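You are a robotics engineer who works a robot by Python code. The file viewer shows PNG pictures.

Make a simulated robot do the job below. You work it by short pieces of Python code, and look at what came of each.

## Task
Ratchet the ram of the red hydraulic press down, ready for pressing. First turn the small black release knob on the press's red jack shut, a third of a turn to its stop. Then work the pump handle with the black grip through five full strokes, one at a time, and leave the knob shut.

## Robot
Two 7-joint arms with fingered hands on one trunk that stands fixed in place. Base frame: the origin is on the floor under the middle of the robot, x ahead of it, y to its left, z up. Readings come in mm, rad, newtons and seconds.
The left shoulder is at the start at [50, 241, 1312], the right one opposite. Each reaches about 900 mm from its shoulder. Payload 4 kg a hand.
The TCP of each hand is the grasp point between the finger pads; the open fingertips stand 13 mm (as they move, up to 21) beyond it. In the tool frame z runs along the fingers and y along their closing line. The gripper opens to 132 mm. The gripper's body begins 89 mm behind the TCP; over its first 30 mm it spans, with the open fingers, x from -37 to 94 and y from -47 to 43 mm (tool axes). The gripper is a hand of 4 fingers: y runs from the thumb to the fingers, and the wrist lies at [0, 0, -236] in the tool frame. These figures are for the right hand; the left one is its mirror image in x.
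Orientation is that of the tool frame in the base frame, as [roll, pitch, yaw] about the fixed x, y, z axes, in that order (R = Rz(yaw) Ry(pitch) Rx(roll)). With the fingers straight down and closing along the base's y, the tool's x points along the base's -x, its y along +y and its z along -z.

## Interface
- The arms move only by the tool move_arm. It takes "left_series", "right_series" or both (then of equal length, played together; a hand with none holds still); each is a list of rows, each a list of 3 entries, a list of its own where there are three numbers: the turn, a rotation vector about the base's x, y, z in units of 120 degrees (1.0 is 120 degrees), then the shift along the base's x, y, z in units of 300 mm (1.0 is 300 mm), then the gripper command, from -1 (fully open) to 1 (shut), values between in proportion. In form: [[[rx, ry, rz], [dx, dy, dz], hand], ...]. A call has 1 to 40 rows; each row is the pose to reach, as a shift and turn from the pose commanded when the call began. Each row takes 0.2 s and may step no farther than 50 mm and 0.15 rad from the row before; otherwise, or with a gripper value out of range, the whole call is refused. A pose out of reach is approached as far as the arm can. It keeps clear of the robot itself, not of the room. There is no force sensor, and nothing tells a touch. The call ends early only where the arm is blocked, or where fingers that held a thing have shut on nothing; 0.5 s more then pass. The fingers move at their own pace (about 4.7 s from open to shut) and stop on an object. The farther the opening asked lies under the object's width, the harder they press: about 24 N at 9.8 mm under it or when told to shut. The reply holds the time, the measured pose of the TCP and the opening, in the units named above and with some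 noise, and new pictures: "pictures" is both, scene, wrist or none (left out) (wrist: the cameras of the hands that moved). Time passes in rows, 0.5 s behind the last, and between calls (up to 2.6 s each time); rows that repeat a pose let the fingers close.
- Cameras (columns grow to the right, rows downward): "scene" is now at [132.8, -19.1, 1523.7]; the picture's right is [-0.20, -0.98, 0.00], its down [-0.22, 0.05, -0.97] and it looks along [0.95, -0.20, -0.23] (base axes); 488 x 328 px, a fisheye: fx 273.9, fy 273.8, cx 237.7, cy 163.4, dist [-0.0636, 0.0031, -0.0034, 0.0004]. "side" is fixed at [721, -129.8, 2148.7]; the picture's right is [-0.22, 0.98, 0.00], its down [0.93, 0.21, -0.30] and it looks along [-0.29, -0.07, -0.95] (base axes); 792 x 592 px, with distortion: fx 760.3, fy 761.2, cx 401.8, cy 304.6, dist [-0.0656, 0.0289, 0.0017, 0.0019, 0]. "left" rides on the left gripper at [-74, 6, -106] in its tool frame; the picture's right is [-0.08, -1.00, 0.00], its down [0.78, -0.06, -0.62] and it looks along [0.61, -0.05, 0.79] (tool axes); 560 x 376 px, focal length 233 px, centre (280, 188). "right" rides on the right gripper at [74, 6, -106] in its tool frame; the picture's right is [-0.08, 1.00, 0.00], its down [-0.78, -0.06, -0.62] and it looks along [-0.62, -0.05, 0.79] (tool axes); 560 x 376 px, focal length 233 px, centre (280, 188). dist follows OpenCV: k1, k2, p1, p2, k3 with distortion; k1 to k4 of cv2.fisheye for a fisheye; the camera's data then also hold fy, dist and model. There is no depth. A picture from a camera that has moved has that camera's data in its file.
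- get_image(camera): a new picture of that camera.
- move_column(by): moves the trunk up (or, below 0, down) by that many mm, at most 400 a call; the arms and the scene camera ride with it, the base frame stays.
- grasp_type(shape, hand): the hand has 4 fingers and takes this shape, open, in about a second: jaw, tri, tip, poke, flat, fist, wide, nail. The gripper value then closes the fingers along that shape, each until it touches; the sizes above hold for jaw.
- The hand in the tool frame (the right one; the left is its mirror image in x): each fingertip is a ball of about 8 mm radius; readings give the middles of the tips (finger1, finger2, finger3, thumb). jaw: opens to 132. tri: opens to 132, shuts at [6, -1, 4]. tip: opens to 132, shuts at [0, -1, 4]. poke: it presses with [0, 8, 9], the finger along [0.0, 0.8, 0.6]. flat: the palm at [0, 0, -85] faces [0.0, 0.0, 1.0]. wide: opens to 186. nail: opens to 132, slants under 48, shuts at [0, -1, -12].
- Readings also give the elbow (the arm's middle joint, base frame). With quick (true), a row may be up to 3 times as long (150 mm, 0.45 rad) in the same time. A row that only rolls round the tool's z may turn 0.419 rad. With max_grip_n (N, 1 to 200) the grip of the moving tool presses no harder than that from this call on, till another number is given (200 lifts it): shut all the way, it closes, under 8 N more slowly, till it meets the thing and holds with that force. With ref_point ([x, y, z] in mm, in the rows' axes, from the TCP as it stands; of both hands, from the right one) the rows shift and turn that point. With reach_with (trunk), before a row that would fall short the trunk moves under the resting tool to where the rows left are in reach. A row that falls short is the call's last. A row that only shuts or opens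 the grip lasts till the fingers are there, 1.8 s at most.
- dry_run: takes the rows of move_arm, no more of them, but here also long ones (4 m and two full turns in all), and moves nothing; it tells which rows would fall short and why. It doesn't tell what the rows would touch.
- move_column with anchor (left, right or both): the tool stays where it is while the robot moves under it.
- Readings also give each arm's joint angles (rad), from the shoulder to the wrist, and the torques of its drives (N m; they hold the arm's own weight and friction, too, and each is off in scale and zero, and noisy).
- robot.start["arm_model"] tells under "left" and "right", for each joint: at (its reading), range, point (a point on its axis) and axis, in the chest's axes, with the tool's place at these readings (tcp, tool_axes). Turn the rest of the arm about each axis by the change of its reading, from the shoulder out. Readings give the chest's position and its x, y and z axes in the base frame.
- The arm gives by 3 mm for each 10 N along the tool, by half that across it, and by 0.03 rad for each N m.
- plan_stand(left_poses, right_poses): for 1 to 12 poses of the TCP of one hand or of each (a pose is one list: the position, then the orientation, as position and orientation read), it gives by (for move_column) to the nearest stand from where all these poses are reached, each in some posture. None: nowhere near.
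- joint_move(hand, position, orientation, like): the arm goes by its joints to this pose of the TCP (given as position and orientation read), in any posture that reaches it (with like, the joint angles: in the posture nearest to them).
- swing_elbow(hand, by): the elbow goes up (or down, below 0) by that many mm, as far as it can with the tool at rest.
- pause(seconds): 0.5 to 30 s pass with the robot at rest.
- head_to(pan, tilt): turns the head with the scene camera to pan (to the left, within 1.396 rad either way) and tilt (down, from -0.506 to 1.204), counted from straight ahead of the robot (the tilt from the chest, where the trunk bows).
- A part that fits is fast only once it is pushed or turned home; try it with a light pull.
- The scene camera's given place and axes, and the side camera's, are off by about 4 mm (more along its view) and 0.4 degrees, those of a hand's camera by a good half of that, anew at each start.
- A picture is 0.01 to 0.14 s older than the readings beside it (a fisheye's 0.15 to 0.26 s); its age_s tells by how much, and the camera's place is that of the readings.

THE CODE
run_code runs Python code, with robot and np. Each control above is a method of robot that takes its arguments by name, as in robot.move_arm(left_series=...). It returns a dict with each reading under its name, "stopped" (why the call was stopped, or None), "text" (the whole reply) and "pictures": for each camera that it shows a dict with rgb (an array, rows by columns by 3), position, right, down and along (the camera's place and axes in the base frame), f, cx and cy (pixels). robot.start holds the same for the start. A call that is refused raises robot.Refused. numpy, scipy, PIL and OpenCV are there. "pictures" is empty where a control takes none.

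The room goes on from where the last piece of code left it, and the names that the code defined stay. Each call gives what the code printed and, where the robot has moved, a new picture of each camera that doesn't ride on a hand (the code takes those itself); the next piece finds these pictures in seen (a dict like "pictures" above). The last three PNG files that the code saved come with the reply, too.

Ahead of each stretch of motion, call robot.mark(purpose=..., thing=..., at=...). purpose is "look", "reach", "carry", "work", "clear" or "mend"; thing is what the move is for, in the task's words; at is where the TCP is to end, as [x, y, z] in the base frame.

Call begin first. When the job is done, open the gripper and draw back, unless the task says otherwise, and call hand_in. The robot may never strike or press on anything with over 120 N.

Request:
begin()

```text
The code runs in /workdir/runs/start0.
clock: 0.0
left_position: [318.7, -13.0, 1465.2]
left_orientation: [-3.141, -0.001, -3.141]
left_grip_width: 131.8
left_shape: jaw
left_fingertips: [[-23.5, 73.6, 4.7], [-0.1, 74.0, 4.8], [23.7, 73.8, 5.5], [0.1, -76.6, 3.3]]
left_joint angles: [2.608, 0.192, 1.477, 1.438, 2.574, 1.798, -0.251]
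left_joint torques: [11.58, 5.01, 5.67, -4.04, -0.06, 0.02, 0.0]
left_elbow: [228.3, 277.6, 1604.6]
right_position: [406.2, -342.6, 1541.0]
right_orientation: [3.141, -0.001, -3.142]
right_grip_width: 131.9
right_shape: jaw
right_fingertips: [[22.6, 74.6, 4.5], [0.4, 74.0, 5.3], [-22.8, 73.9, 5.0], [0.2, -74.5, 3.7]]
right_joint angles: [2.96, -0.072, -0.48, 1.1, 0.154, -1.908, -1.983]
right_joint torques: [9.71, -2.03, -0.72, -5.4, 0.06, -0.08, 0.0]
right_elbow: [140.0, -233.2, 1646.8]
trunk travel left (down, up): [-323.0, 29.0]
chest position: [30.8, 0.1, 1312.7]
chest axes: [[1.0, -0.0004, -0.0006], [0.0004, 1.0, 0.0], [0.0006, 0.0, 1.0]]
head pan, tilt: [-0.202, 0.23]
at 0 s; pictures: scene, side
```

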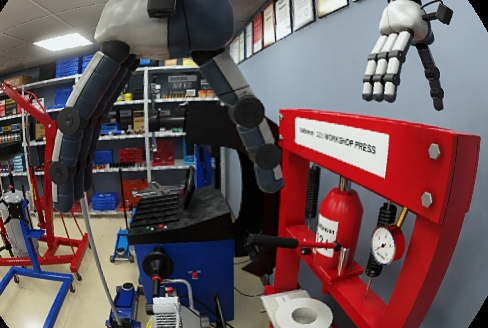

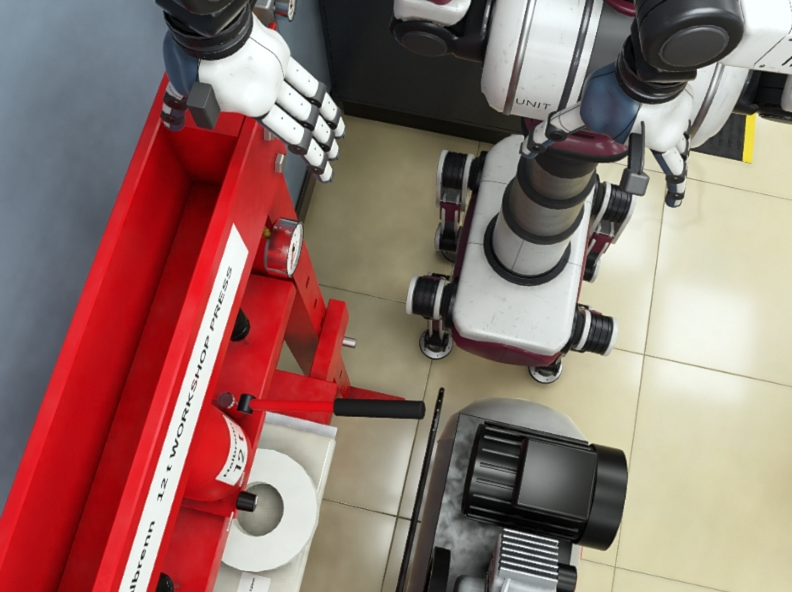

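```python
import numpy as np, cv2, json
from PIL import Image
s=robot.start
print(s.keys())
for k,v in s.items():
    if k not in('pictures','text'): print(k,v)
for k,p in s['pictures'].items():
    print(k,{a:b for a,b in p.items() if a!='rgb'})
def save(p,name,crop=None,z=2):
    im=Image.fromarray(p['rgb'] if isinstance(p,dict) else p)
    if crop: im=im.crop(crop)
    im=im.resize((int(im.width*z),int(im.height*z)),Image.LANCZOS); im.save(name)
save(s['pictures']['scene'],'a.png',(230,150,430,328),5)
save(s['pictures']['side'],'b.png',(170,340,450,560),4)
r=robot.get_image(camera='left'); print(r.keys())
```

```text
dict_keys(['stopped', 'text', 'clock', 'left_position', 'left_orientation', 'left_grip_width', 'left_shape', 'left_fingertips', 'left_joint angles', 'left_joint torques', 'left_elbow', 'right_position', 'right_orientation', 'right_grip_width', 'right_shape', 'right_fingertips', 'right_joint angles', 'right_joint torques', 'right_elbow', 'trunk travel left (down, up)', 'chest position', 'chest axes', 'head pan, tilt', 'pictures', 'arm_model'])
stopped None
clock 0.0
left_position [318.7, -13.0, 1465.2]
left_orientation [-3.141, -0.001, -3.141]
left_grip_width 131.8
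left_shape jaw
left_fingertips [[-23.5, 73.6, 4.7], [-0.1, 74.0, 4.8], [23.7, 73.8, 5.5], [0.1, -76.6, 3.3]]
left_joint angles [2.608, 0.192, 1.477, 1.438, 2.574, 1.798, -0.251]
left_joint torques [11.58, 5.01, 5.67, -4.04, -0.06, 0.02, 0.0]
left_elbow [228.3, 277.6, 1604.6]
right_position [406.2, -342.6, 1541.0]
right_orientation [3.141, -0.001, -3.142]
right_grip_width 131.9
right_shape jaw
right_fingertips [[22.6, 74.6, 4.5], [0.4, 74.0, 5.3], [-22.8, 73.9, 5.0], [0.2, -74.5, 3.7]]
right_joint angles [2.96, -0.072, -0.48, 1.1, 0.154, -1.908, -1.983]
right_joint torques [9.71, -2.03, -0.72, -5.4, 0.06, -0.08, 0.0]
right_elbow [140.0, -233.2, 1646.8]
trunk travel left (down, up) [-323.0, 29.0]
chest position [30.8, 0.1, 1312.7]
chest axes [[1.0, -0.0004, -0.0006], [0.0004, 1.0, 0.0], [0.0006, 0.0, 1.0]]
head pan, tilt [-0.202, 0.23]
arm_model {'left': {'at': [2.60735, 0.19129, 1.4762, 1.43867, 2.57523, 1.79769, -0.25133], 'range': [[-1.15192, 2.96706], [-0.40143, 2.56563], [-2.56563, 2.56563], [0.03491, 2.51327], [-2.86234, 2.86234], [-2.00713, 2.00713], [-3.00197, 3.00197]], 'point': [[20.0, 170.2, 0.0], [20.0, 241.2, 0.0], [71.5, 260.7, 87.0], [197.0, 276.7, 293.5], [235.8, 190.6, 341.3], [287.9, -12.7, 389.8], [288.0, -12.7, 334.8]], 'axis': [[0.0, -1.0, 0.0], [-0.8607, 0.0, 0.5092], [-0.4999, -0.19, -0.845], [0.8477, 0.0927, -0.5223], [-0.2419, 0.9438, -0.2251], [0.9687, 0.2484, 0.0006], [-0.0007, 0.0, 1.0]], 'slides': [False, False, False, False, False, False, False], 'tcp': [288.1, -12.7, 153.5], 'tool_axes': [[-1.0, 0.0004, -0.0007], [0.0004, 1.0, 0.0], [0.0007, 0.0, -1.0]]}, 'right': {'at': [2.96008, -0.07069, -0.47979, 1.09886, 0.15411, -1.90782, -1.98322], 'range': [[-1.15192, 2.96706], [-0.40143, 2.56563], [-2.56563, 2.56563], [0.03491, 2.51327], [-2.86234, 2.86234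], [-2.00713, 2.00713], [-3.00197, 3.00197]], 'point': [[20.0, -170.2, 0.0], [20.0, -241.2, 0.0], [38.5, -233.9, 101.0], [108.5, -231.0, 332.8], [188.9, -261.0, 394.8], [375.1, -342.4, 466.3], [375.1, -342.5, 411.3]], 'axis': [[0.0, -1.0, 0.0], [0.9836, 0.0, -0.1806], [0.1801, 0.0706, 0.9811], [0.4427, 0.8849, -0.145], [0.8643, -0.378, 0.3319], [-0.4007, -0.9162, 0.0001], [0.0012, -0.0007, -1.0]], 'slides': [False, False, False, False, False, False, False], 'tcp': [375.4, -342.6, 230.0], 'tool_axes': [[-1.0, -0.0001, -0.0012], [-0.0001, 1.0, -0.0007], [0.0012, -0.0007, -1.0]]}}
scene {'position': array([ 132.8,  -19.1, 1523.7]), 'right': array([-0.2013, -0.9795,  0.    ]), 'down': array([-0.2242,  0.0461, -0.9735]), 'along': array([ 0.9535, -0.196 , -0.2289]), 'f': 273.9, 'cx': 237.7, 'cy': 163.4, 'fy': 273.8, 'dist': array([-0.0636,  0.0031, -0.0034,  0.0004]), 'model': 'fisheye', 'age_s': 0.157}
right {'position': array([ 331.5, -336.4, 1647.7]), 'right': array([ 7.900e-02,  9.969e-01, -4.000e-04]), 'down': array([ 0.7844, -0.062 ,  0.6172]), 'along': array([ 0.6151, -0.0491, -0.7868]), 'f': 233.1, 'cx': 280.0, 'cy': 188.0, 'age_s': 0.041}
left {'position': array([ 391.2,   -6.7, 1571.3]), 'right': array([ 7.860e-02, -9.969e-01,  9.000e-04]), 'down': array([-0.7852, -0.0615,  0.6161]), 'along': array([-0.6142, -0.0491, -0.7877]), 'f': 233.1, 'cx': 280.0, 'cy': 188.0, 'age_s': 0.02}
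side {'position': array([ 721. , -129.8, 2148.7]), 'right': array([-0.2211,  0.9753,  0.    ]), 'down': array([ 0.9298,  0.2108, -0.3017]), 'along': array([-0.2942, -0.0667, -0.9534]), 'f': 760.3, 'cx': 401.8, 'cy': 304.6, 'fy': 761.2, 'dist': array([-0.0656,  0.0289,  0.0017,  0.0019,  0.    ]), 'model': 'radial', 'age_s': 0.016}
dict_keys(['stopped', 'text', 'taken', 'pictures'])
at 0 s; pictures: a.png, b.png
```

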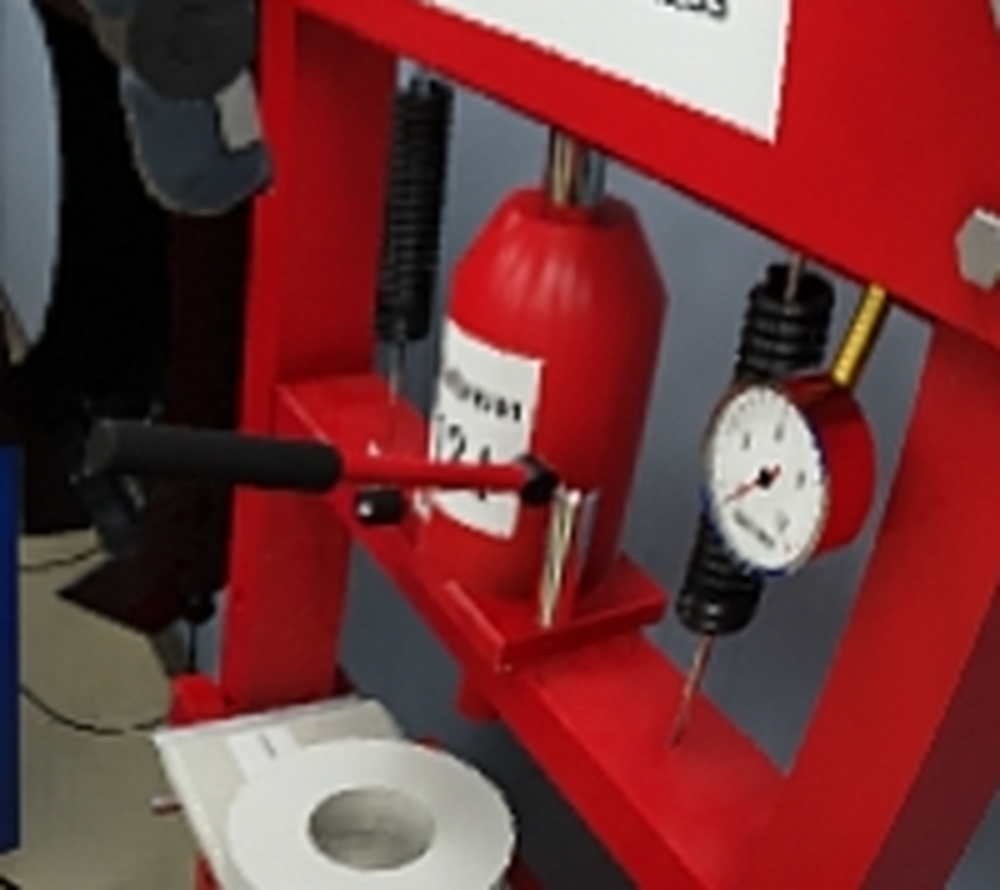

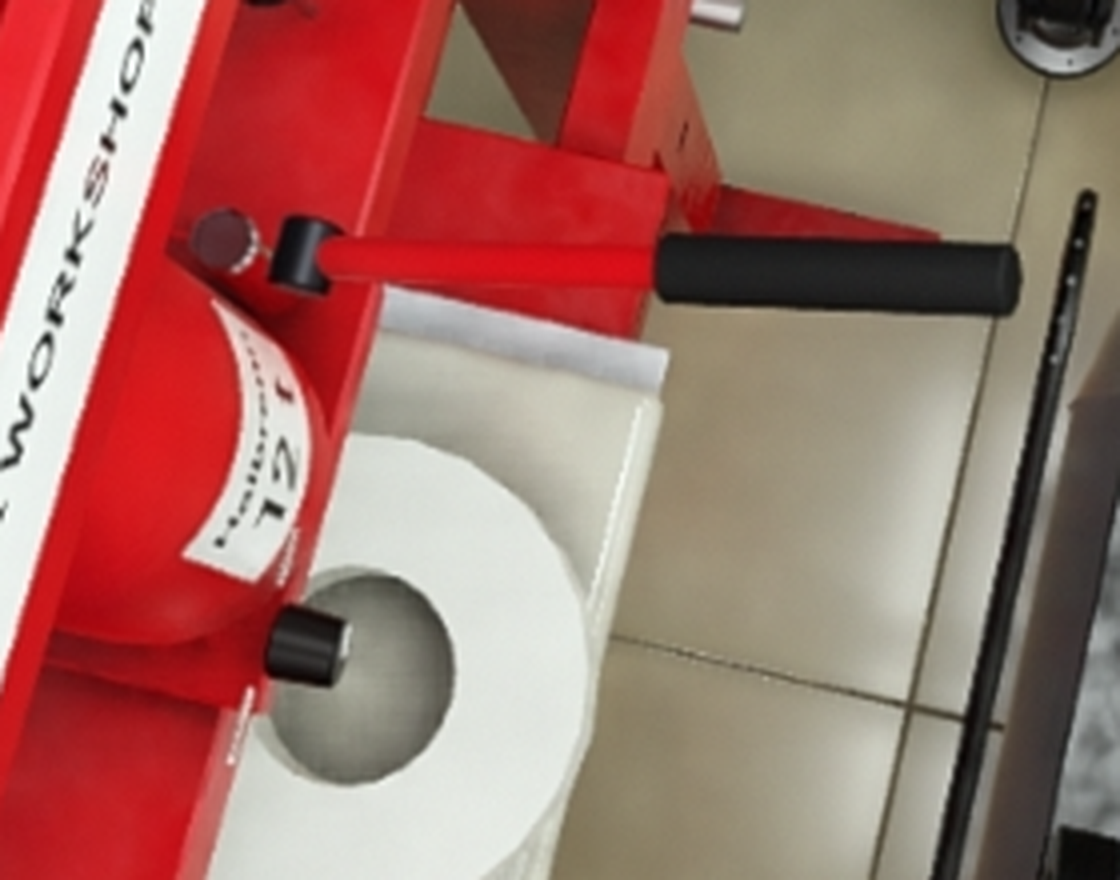

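```python
P=s['pictures']
def ray(p,u,v):
    K=np.array([[p['f'],0,p['cx']],[0,p.get('fy',p['f']),p['cy']],[0,0,1.]])
    pt=np.array([[[u,v]]],float)
    if p.get('model')=='fisheye': x=cv2.fisheye.undistortPoints(pt,K,np.array(p['dist'],float))[0,0]
    elif 'dist' in p: x=cv2.undistortPoints(pt,K,np.array(p['dist'],float))[0,0]
    else: x=np.array([(u-p['cx'])/p['f'],(v-p['cy'])/p['f']])
    d=x[0]*np.array(p['right'])+x[1]*np.array(p['down'])+np.array(p['along'])
    return np.array(p['position'],float),d/np.linalg.norm(d)
def proj(p,X):
    X=np.atleast_2d(np.array(X,float))-p['position']
    c=np.stack([X@p['right'],X@p['down'],X@p['along']],1)
    K=np.array([[p['f'],0,p['cx']],[0,p.get('fy',p['f']),p['cy']],[0,0,1.]])
    if p.get('model')=='fisheye': return cv2.fisheye.projectPoints(c[None],np.zeros(3),np.zeros(3),K,np.array(p['dist'],float))[0].reshape(-1,2)
    return cv2.projectPoints(c,np.zeros(3),np.zeros(3),K,np.array(p.get('dist',np.zeros(5)),float))[0].reshape(-1,2)
def tri(*rs):
    A=np.zeros((3,3));b=np.zeros(3)
    for o,d in rs:
        M=np.eye(3)-np.outer(d,d);A+=M;b+=M@o
    X=np.linalg.solve(A,b)
    return X,[float(np.linalg.norm(np.cross(X-o,d))) for o,d in rs]
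np.set_printoptions(precision=3,suppress=True)
def A(x,y): return ray(P['scene'],230+x/5-.5,150+y/5-.5)
def B(x,y): return ray(P['side'],170+x/4-.5,340+y/4-.5)
for n,a,b in [('tip',(97,447),(1012,279)),('gripin',(338,468),(660,268)),('pivot',(538,481),(303,256)),('knobface',(365,509),(340,651)),('knobmid',(381,507),(306,646)),('piston',(570,495),(222,238))]:
    print(n,tri(A(*a),B(*b)))
save(P['right'],'a.png',None,2);save(P['left'],'b.png',None,2);save(P['scene'],'c.png',None,3)
```

```text
tip (array([ 570.228, -135.15 , 1272.178]), [4.606853546305969, 4.606853546306019])
gripin (array([ 584.811, -241.354, 1238.813]), [3.013986324257751, 3.013986324257797])
pivot (array([ 600.846, -357.252, 1201.029]), [2.8076215440934997, 2.8076215440935113])
knobface (array([ 714.476, -325.499, 1126.851]), [4.516683700424702, 4.516683700424871])
knobmid (array([ 715.689, -336.674, 1125.422]), [5.019234981587519, 5.0192349815877435])
piston (array([ 601.399, -383.776, 1187.956]), [6.831502819263833, 6.831502819263675])
at 0 s; pictures: a.png, b.png, c.png
```

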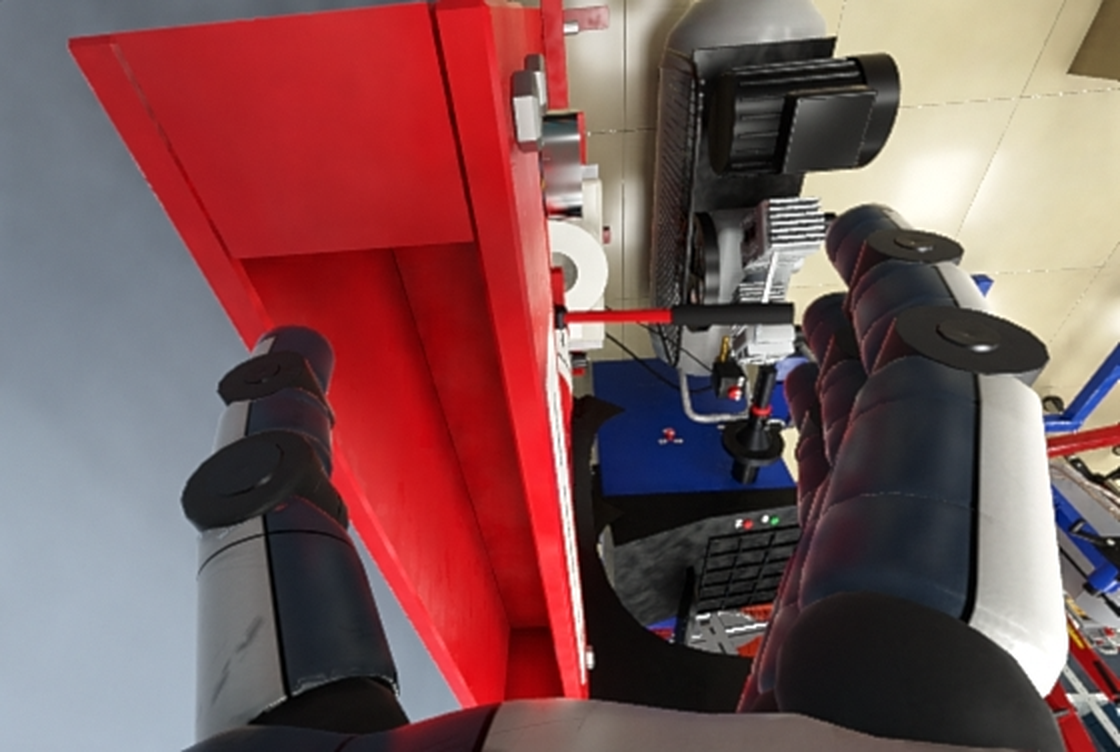

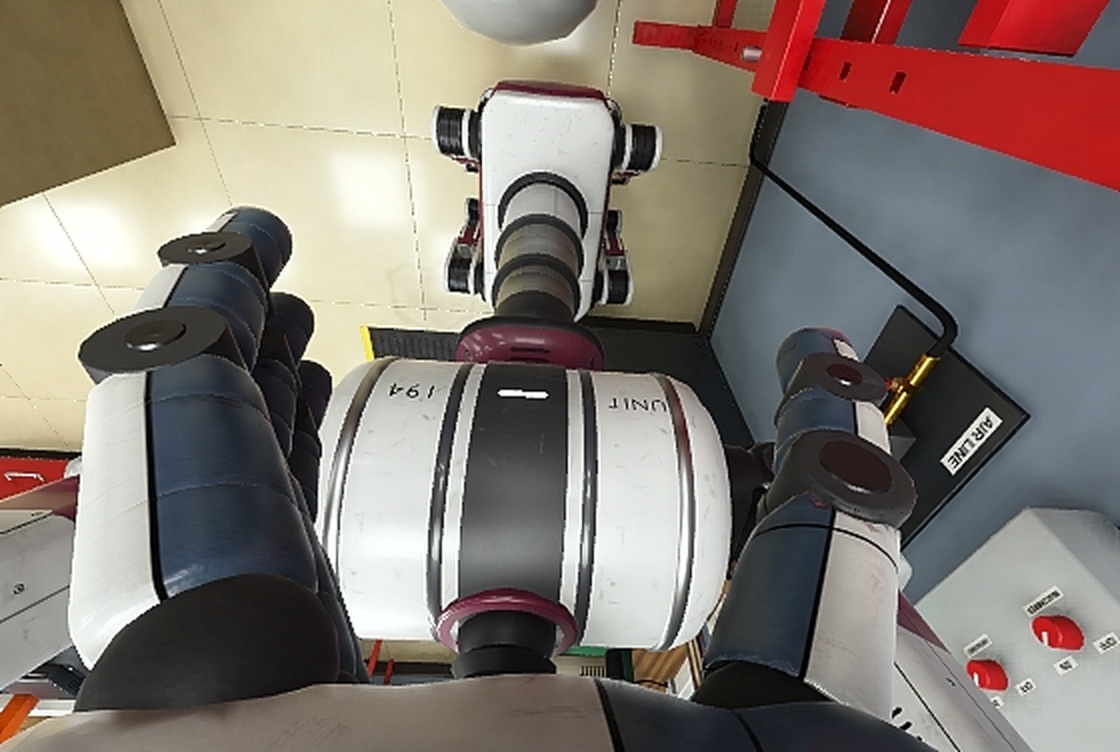

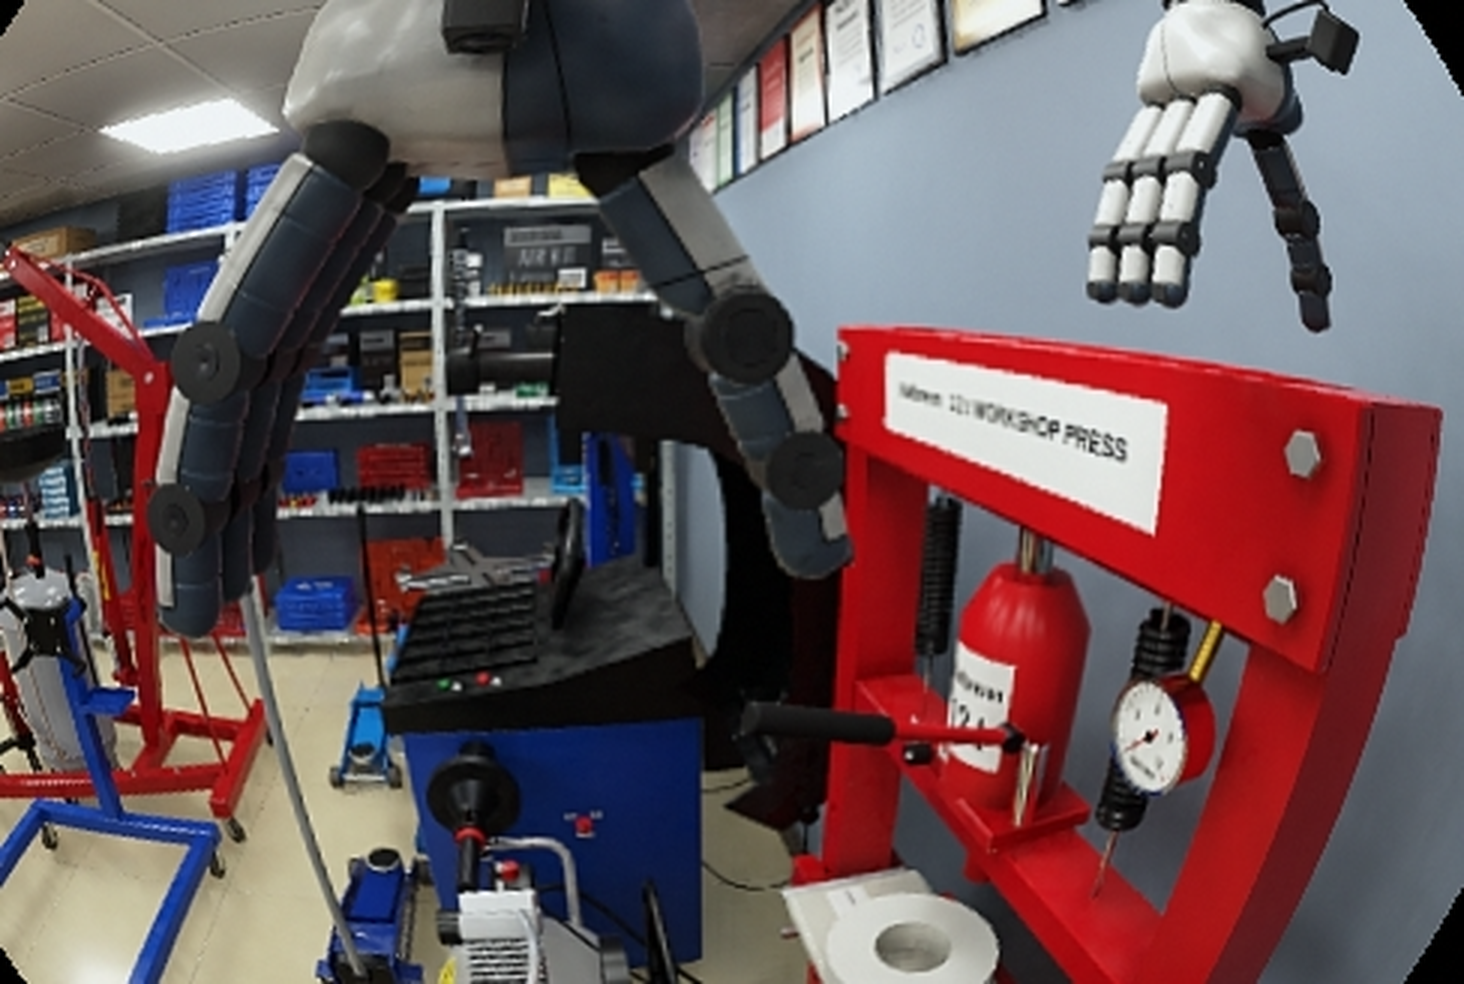

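```python
def avg(cam,n=6):
    ims=[];
    for i in range(n):
        p=robot.get_image(camera=cam)['pictures'][cam]; ims.append(p['rgb'].astype(float))
    q=dict(p); q['rgb']=np.clip(np.mean(ims,0)+.5,0,255).astype(np.uint8); return q
P0={c:avg(c) for c in ('scene','side','right')}
for c in P0: print({a:b for a,b in P0[c].items() if a!='rgb'})
save(P0['side'],'a.png',(210,465,280,540),14)
save(P0['scene'],'b.png',(285,225,355,290),14)
save(P0['right'],'c.png',(260,120,410,220),8)
```

```text
{'position': array([ 132.8,  -19.1, 1523.7]), 'right': array([-0.201, -0.98 ,  0.   ]), 'down': array([-0.224,  0.046, -0.974]), 'along': array([ 0.954, -0.196, -0.229]), 'f': 273.9, 'cx': 237.7, 'cy': 163.4, 'fy': 273.8, 'dist': array([-0.064,  0.003, -0.003,  0.   ]), 'model': 'fisheye', 'age_s': 0.157}
{'position': array([ 721. , -129.8, 2148.7]), 'right': array([-0.221,  0.975,  0.   ]), 'down': array([ 0.93 ,  0.211, -0.302]), 'along': array([-0.294, -0.067, -0.953]), 'f': 760.3, 'cx': 401.8, 'cy': 304.6, 'fy': 761.2, 'dist': array([-0.066,  0.029,  0.002,  0.002,  0.   ]), 'model': 'radial', 'age_s': 0.016}
{'position': array([ 331.5, -336.4, 1647.7]), 'right': array([ 0.079,  0.997, -0.   ]), 'down': array([ 0.784, -0.062,  0.617]), 'along': array([ 0.615, -0.049, -0.787]), 'f': 233.1, 'cx': 280.0, 'cy': 188.0, 'age_s': 0.041}
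at 0 s; pictures: a.png, b.png, c.png
```

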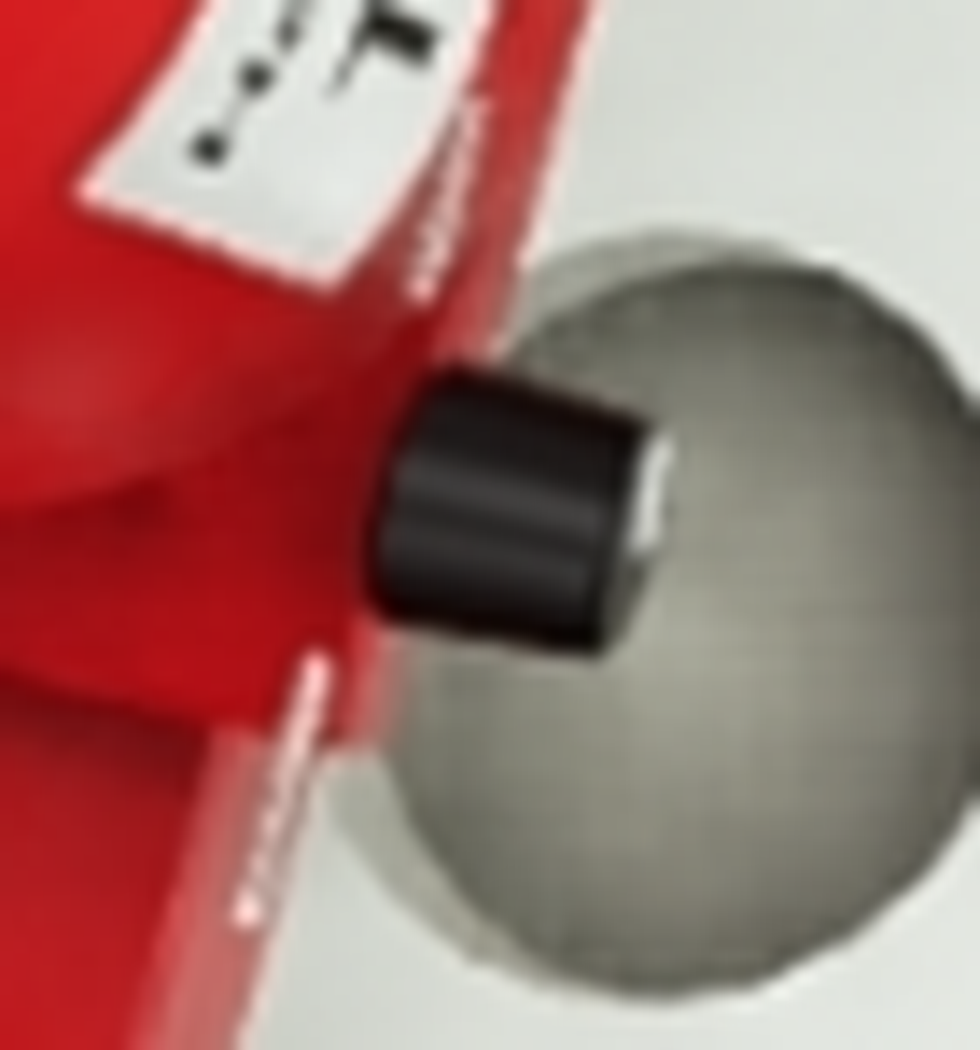

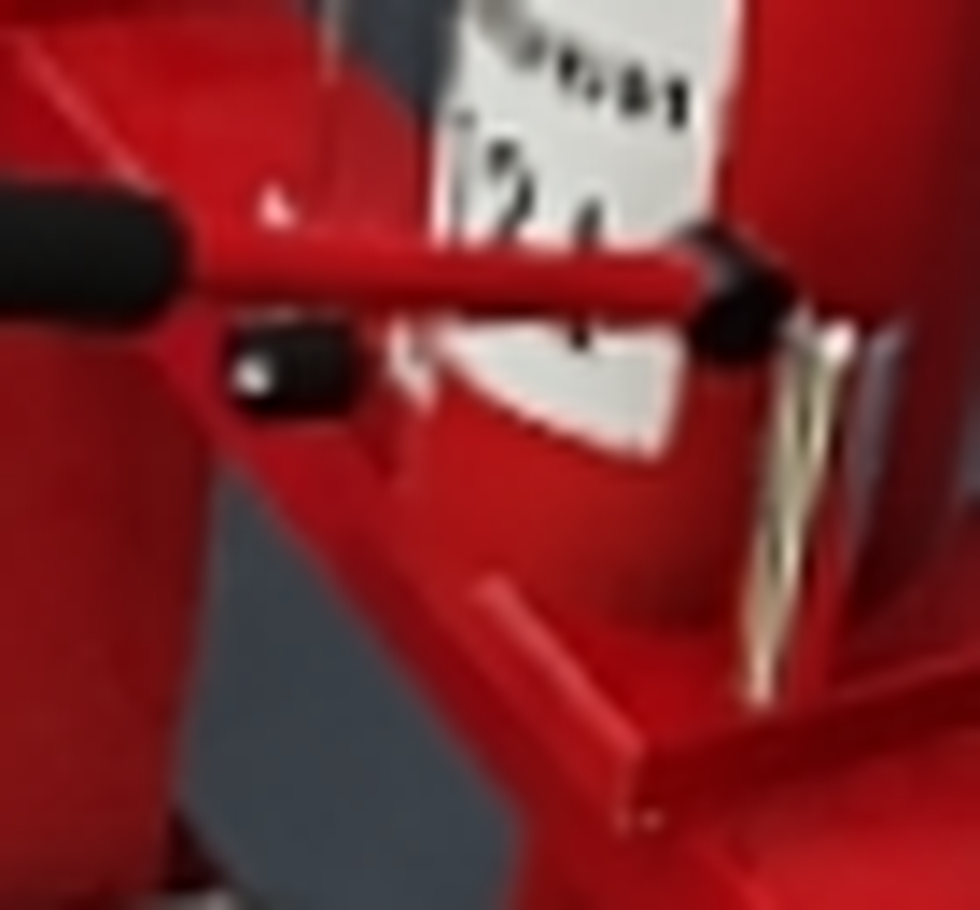

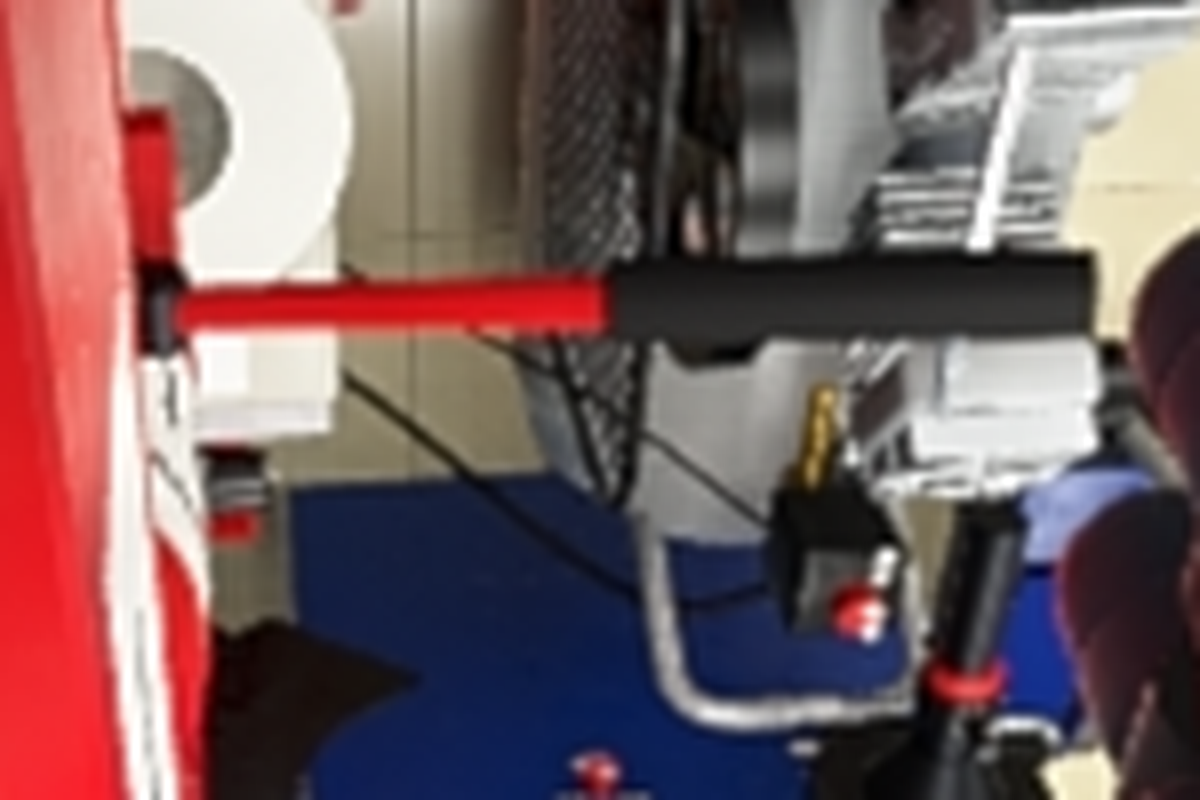

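```python
save(P0['side'],'a.png',(0,60,400,360),3.5)
save(P0['side'],'b.png',(0,300,440,592),3.4)
save(P0['scene'],'c.png',(240,95,488,328),5)
```

```text
at 0 s; pictures: a.png, b.png, c.png
```

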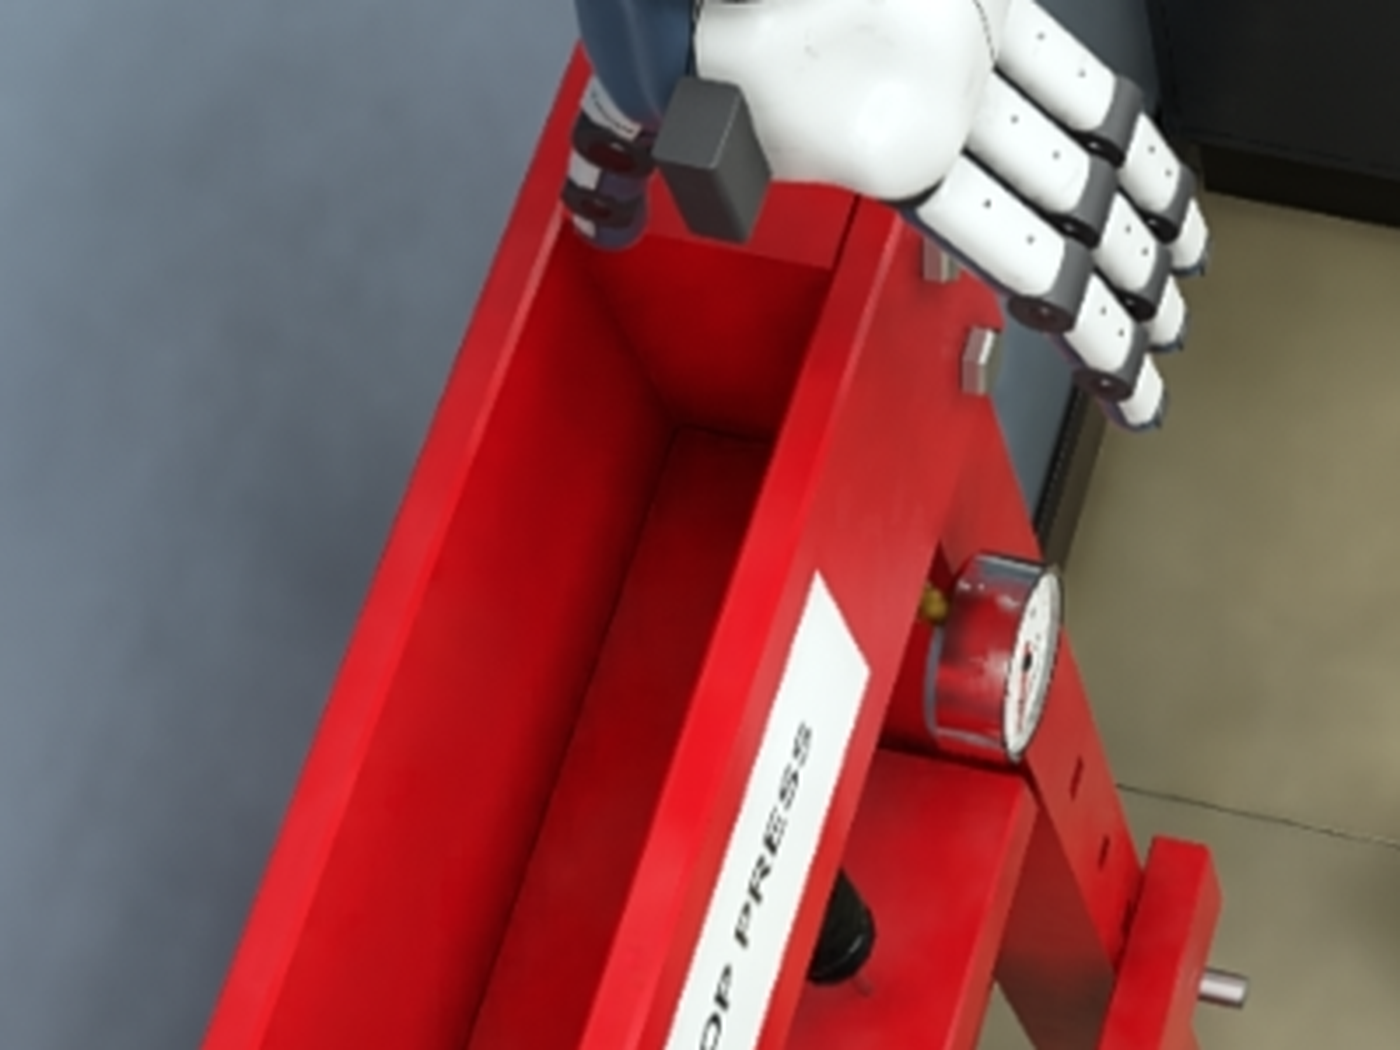

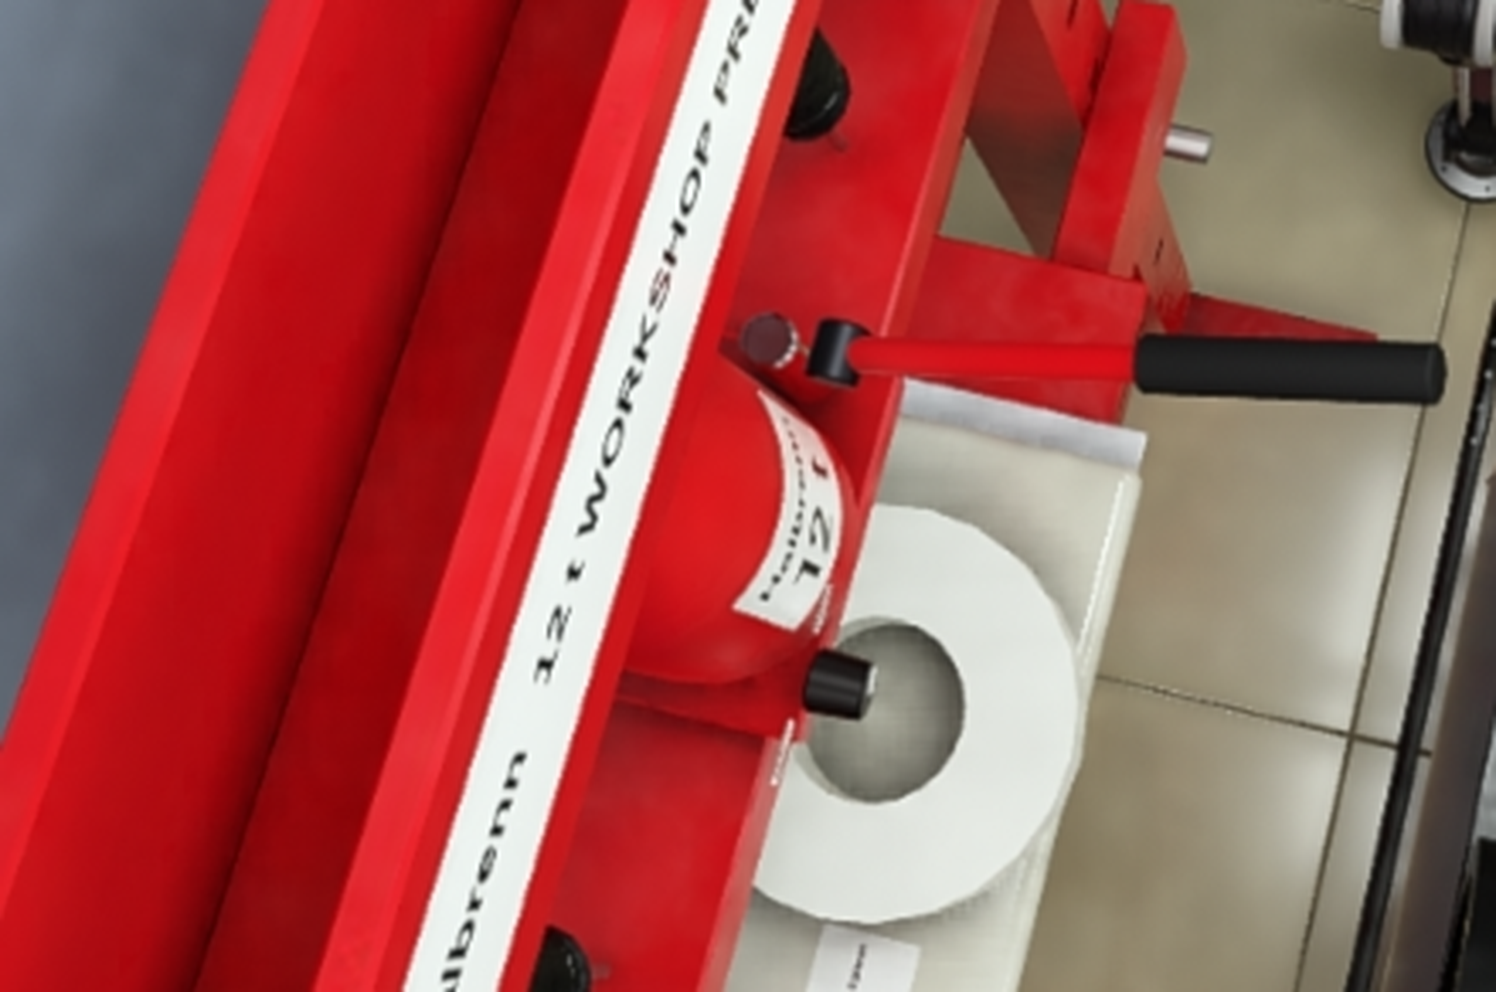

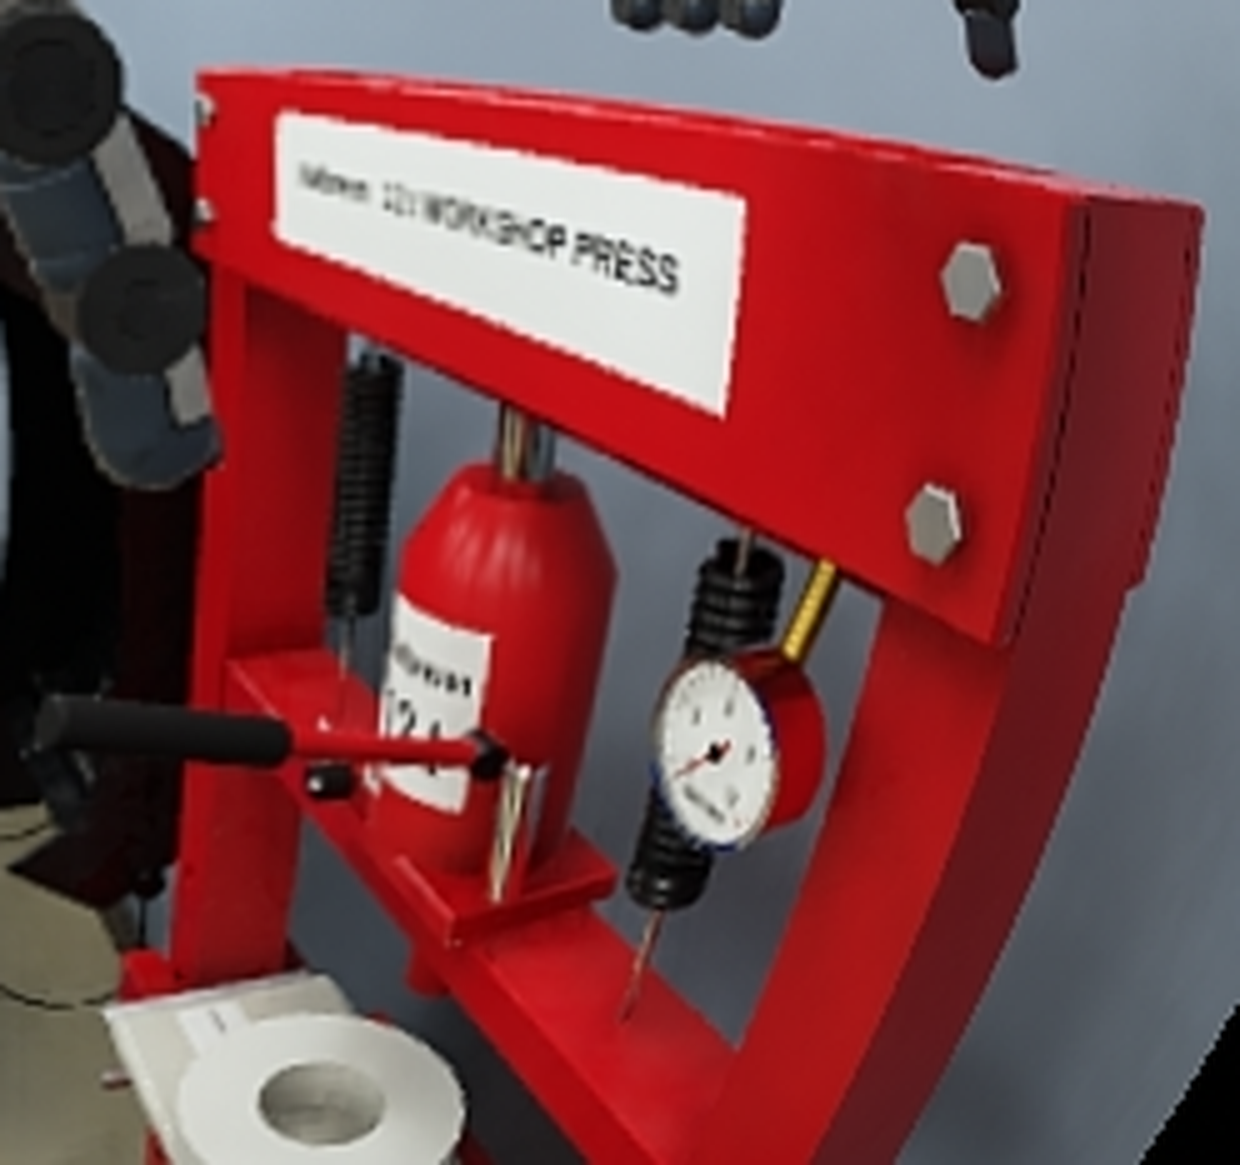

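```python
def mk(p,x0,y0,z): return lambda x,y: ray(p,x0+x/z-.5,y0+y/z-.5)
Sa=mk(P0['side'],0,60,3.5);Sb=mk(P0['side'],0,300,3.4);C=mk(P0['scene'],240,95,5);Rr=mk(P0['right'],260,120,8);R2=mk(P0['right'],0,0,2)
def onz(r,z): o,d=r; return o+d*(z-o[2])/d[2]
def ony(r,y): o,d=r; return o+d*(y-o[1])/d[1]
print('label tr',tri(Sa(818,570),C(745,198)))
print('label br',tri(Sa(870,668),C(724,419)))
print('bolt low',tri(Sa(990,360),C(930,524),R2(543,75)))
print('bolt up',tri(C(968,282),R2(538,108)))
print('gauge',tri(Sa(1030,661),C(717,751)))
print('tip',tri(Sb(1438,373),C(50,722),Rr(1092,298)),tri(Sb(1438,373),Rr(1092,298)),tri(C(50,722),Rr(1092,298)))
print('gripin',tri(Sb(1140,363),C(286,742),Rr(610,303)))
print('pivot',tri(Sb(838,352),C(488,755),Rr(158,307)))
print('knob',tri(Sb(840,685),C(330,782),Rr(236,482)))
print('ring',tri(Sb(872,710),C(321,1103)))
for a,b in [(Sa(818,570),Sb(405,990)),(Sa(870,668),Sb(495,990)),(Sa(580,45),Sb(0,745))]:
    d=onz(b,1450)-onz(a,1450);print(np.degrees(np.arctan2(d[1],d[0])))
print('top corner',ony(C(1072,198),-360),ony(C(997,645),-360),ony(C(198,72),-330))
print('plate corner',ony(C(455,915),-345),ony(C(452,943),-345))
print('bed', [onz(Sb(*q),900) for q in[(1145,432),(905,378),(1030,990)]])
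from scipy.spatial.transform import Rotation as Rot
def pose(p,R): return list(map(float,p))+list(map(float,Rot.from_matrix(R).as_euler('xyz')))
def Rzx(z,x):
    z=np.array(z,float);z/=np.linalg.norm(z);x=np.array(x,float);x=x-z*(x@z);x/=np.linalg.norm(x);return np.stack([x,np.cross(z,x),z],1)
K0=np.array([715,-333,1126.])
for hand in('right','left'):
  for sl in (0,10,20,30):
    a=np.radians(sl+3)
    R=Rzx([np.sin(a),-np.cos(a),0],[0,0,1 if hand=='right' else -1])
    try: print(hand,sl,robot.plan_stand(**{hand+'_poses':[pose(K0,R)]})['text'])
    except Exception as e: print(e)
```

```text
label tr (array([ 472.545, -349.89 , 1481.4  ]), [3.063560999713341, 3.0635609997131583])
label br (array([ 471.294, -350.194, 1404.744]), [3.6151893356034566, 3.6151893356036178])
bolt low (array([ 358.873, -344.687, 1402.082]), [2.0935329902354187, 6.070820991179808, 6.041397328952923])
bolt up (array([ 359.631, -343.341, 1472.636]), [4.638541555977971, 4.6385415559779934])
gauge (array([ 421.62 , -328.535, 1303.518]), [2.502090735053404, 2.5020907350532666])
tip (array([ 570.401, -136.748, 1270.644]), [3.341807507979289, 5.045376027102598, 2.012995315075594]) (array([ 569.003, -139.644, 1271.691]), [0.0962867172356097, 0.09628671723563852]) (array([ 574.291, -134.673, 1267.394]), [2.8843435428050306, 2.8843435428048276])
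gripin (array([ 584.175, -241.585, 1237.93 ]), [2.5974916079334185, 4.403225000106144, 2.1962805820440616])
pivot (array([ 599.337, -357.739, 1200.23 ]), [1.6618526184085054, 4.1153688311890635, 2.811654040202196])
knob (array([ 715.975, -338.46 , 1123.193]), [3.546848540757656, 6.899184748305045, 3.6262652662782644])
ring (array([ 721.612, -374.603,  843.113]), [5.901818743187399, 5.90181874318743])
0.025929506627443095
-0.039235052734703804
-0.17502892921769223
top corner [ 338.677 -360.    1500.877] [ 337.852 -360.    1370.498] [ 975.25  -330.    1497.455]
plate corner [ 588.401 -345.    1115.867] [ 585.355 -345.    1099.679]
bed [array([ 564.094, -275.838,  900.   ]), array([ 564.84, -396.42,  900.  ]), array([ 823.206, -265.146,  900.   ])]
solution.py:74: UserWarning: Gimbal lock detected. Setting third angle to zero since it is not possible to uniquely determine all angles.
right 0 by: -200.0
right 10 by: -200.0
right 20 by: -200.0
right 30 by: -200.0
left 0 by: None
left 10 by: None
left 20 by: -300.0
left 30 by: -300.0
at 0 s; pictures: scene, side
```

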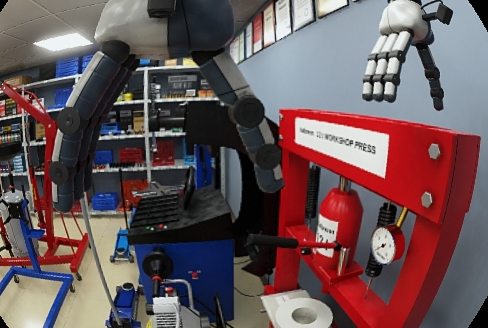

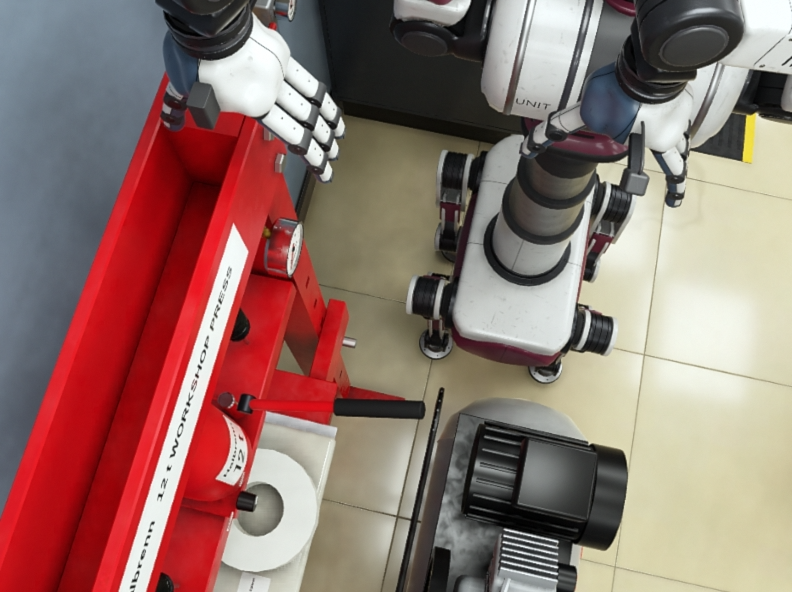

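```python
import warnings; warnings.filterwarnings('ignore')
from scipy.optimize import least_squares
AM=s['arm_model']['right']
q_at=np.array(AM['at']);rng=np.array(AM['range']);PT=np.array(AM['point']);AX=np.array(AM['axis']);AX/=np.linalg.norm(AX,axis=1)[:,None]
def fk(q,chest):
    R=np.eye(3);t=np.zeros(3);pts=[];axs=[]
    for i in range(7):
        pts.append(R@PT[i]+t);axs.append(R@AX[i])
        Ri=Rot.from_rotvec(AX[i]*(q[i]-q_at[i])).as_matrix()
        t=t+R@(PT[i]-Ri@PT[i]);R=R@Ri
    c=np.array(chest)
    return R@np.array(AM['tcp'])+t+c,R@np.array(AM['tool_axes']).T,np.array(pts)+c,np.array(axs)
def jac(q,chest):
    p,R,pts,axs=fk(q,chest)
    return np.vstack([np.cross(axs,p-pts).T/1000,axs.T])
ch0=np.array(s['chest position']);q0=np.array(s['right_joint angles'])
print(fk(q0,ch0)[:3])
for q4 in(0.035,.2,.4,.6,.8,1.1,1.5,2,2.2,2.4,2.51):
    q=q0.copy();q[3]=q4;pts=fk(q,ch0)[2];print(q4,np.linalg.norm(pts[5]-pts[1]))
Sk=mk(P0['side'],210,465,14);Ck=mk(P0['scene'],285,225,14)
print('label R',tri(Sk(448,195),Ck(412,365)))
print('label L far end',tri(Sk(245,915),Ck(270,195)))
print('pointer',tri(Sk(652,492),Ck(253,375)))
print('knob base',tri(Sk(410,490),Ck(345,365)),'face',tri(Sk(635,545),Ck(245,370)))
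S1=mk(P0['side'],0,0,1);C3=mk(P0['scene'],0,0,3);L2=mk(P['left'],0,0,2)
print('motor box',tri(S1(528,438),R2(797,95)),'head',tri(S1(503,531),R2(770,200)))
print('guard',tri(S1(442,388),R2(690,65)))
print('wall',onz(L2(715,325),0),onz(L2(757,200),0),onz(S1(325,140),0))
save(P0['side'],'a.png',(205,380,285,430),14)
```

```text
(array([ 406.047, -342.182, 1542.486]), array([[-1.   ,  0.   , -0.   ],
       [ 0.   ,  1.   , -0.002],
       [ 0.   , -0.002, -1.   ]]), array([[  50.8  , -170.1  , 1312.7  ],
       [  50.8  , -241.1  , 1312.7  ],
       [  69.306, -233.665, 1413.689],
       [ 139.321, -230.456, 1645.48 ],
       [ 219.784, -260.416, 1707.419],
       [ 406.049, -341.782, 1778.786],
       [ 405.979, -341.929, 1723.786]]))
0.035 660.9683437198046
0.2 662.7850863185596
0.4 658.9533624400782
0.6 648.5481754880342
0.8 631.6740117981373
1.1 594.6216702314209
1.5 524.6854914686347
2 408.38567979403706
2.2 354.36080807299356
2.4 296.865053185314
2.51 263.9862314872439
label R (array([ 689.492, -347.784, 1139.361]), [4.708552995588771, 4.708552995588785])
label L far end (array([ 756.03 , -346.713, 1143.298]), [5.210313181494244, 5.210313181494087])
pointer (array([ 710.84 , -323.871, 1129.335]), [4.551504943271077, 4.55150494327127])
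knob base (array([ 715.873, -347.201, 1124.287]), [4.546666610232718, 4.546666610232939]) face (array([ 715.822, -324.488, 1127.502]), [4.533332733817822, 4.5333327338178])
motor box (array([478.921,  60.274, 709.819]), [2.285334634035556, 2.285334634035543]) head (array([655.324,  45.627, 715.154]), [3.2051726626193204, 3.2051726626191837])
guard (array([ 419.786, -120.737,  690.132]), [1.9293504601504863, 1.929350460150474])
wall [-527.686 -688.625    0.   ] [ -44.296 -691.187    0.   ] [-427.232 -644.002    0.   ]
at 0 s; pictures: a.png
```

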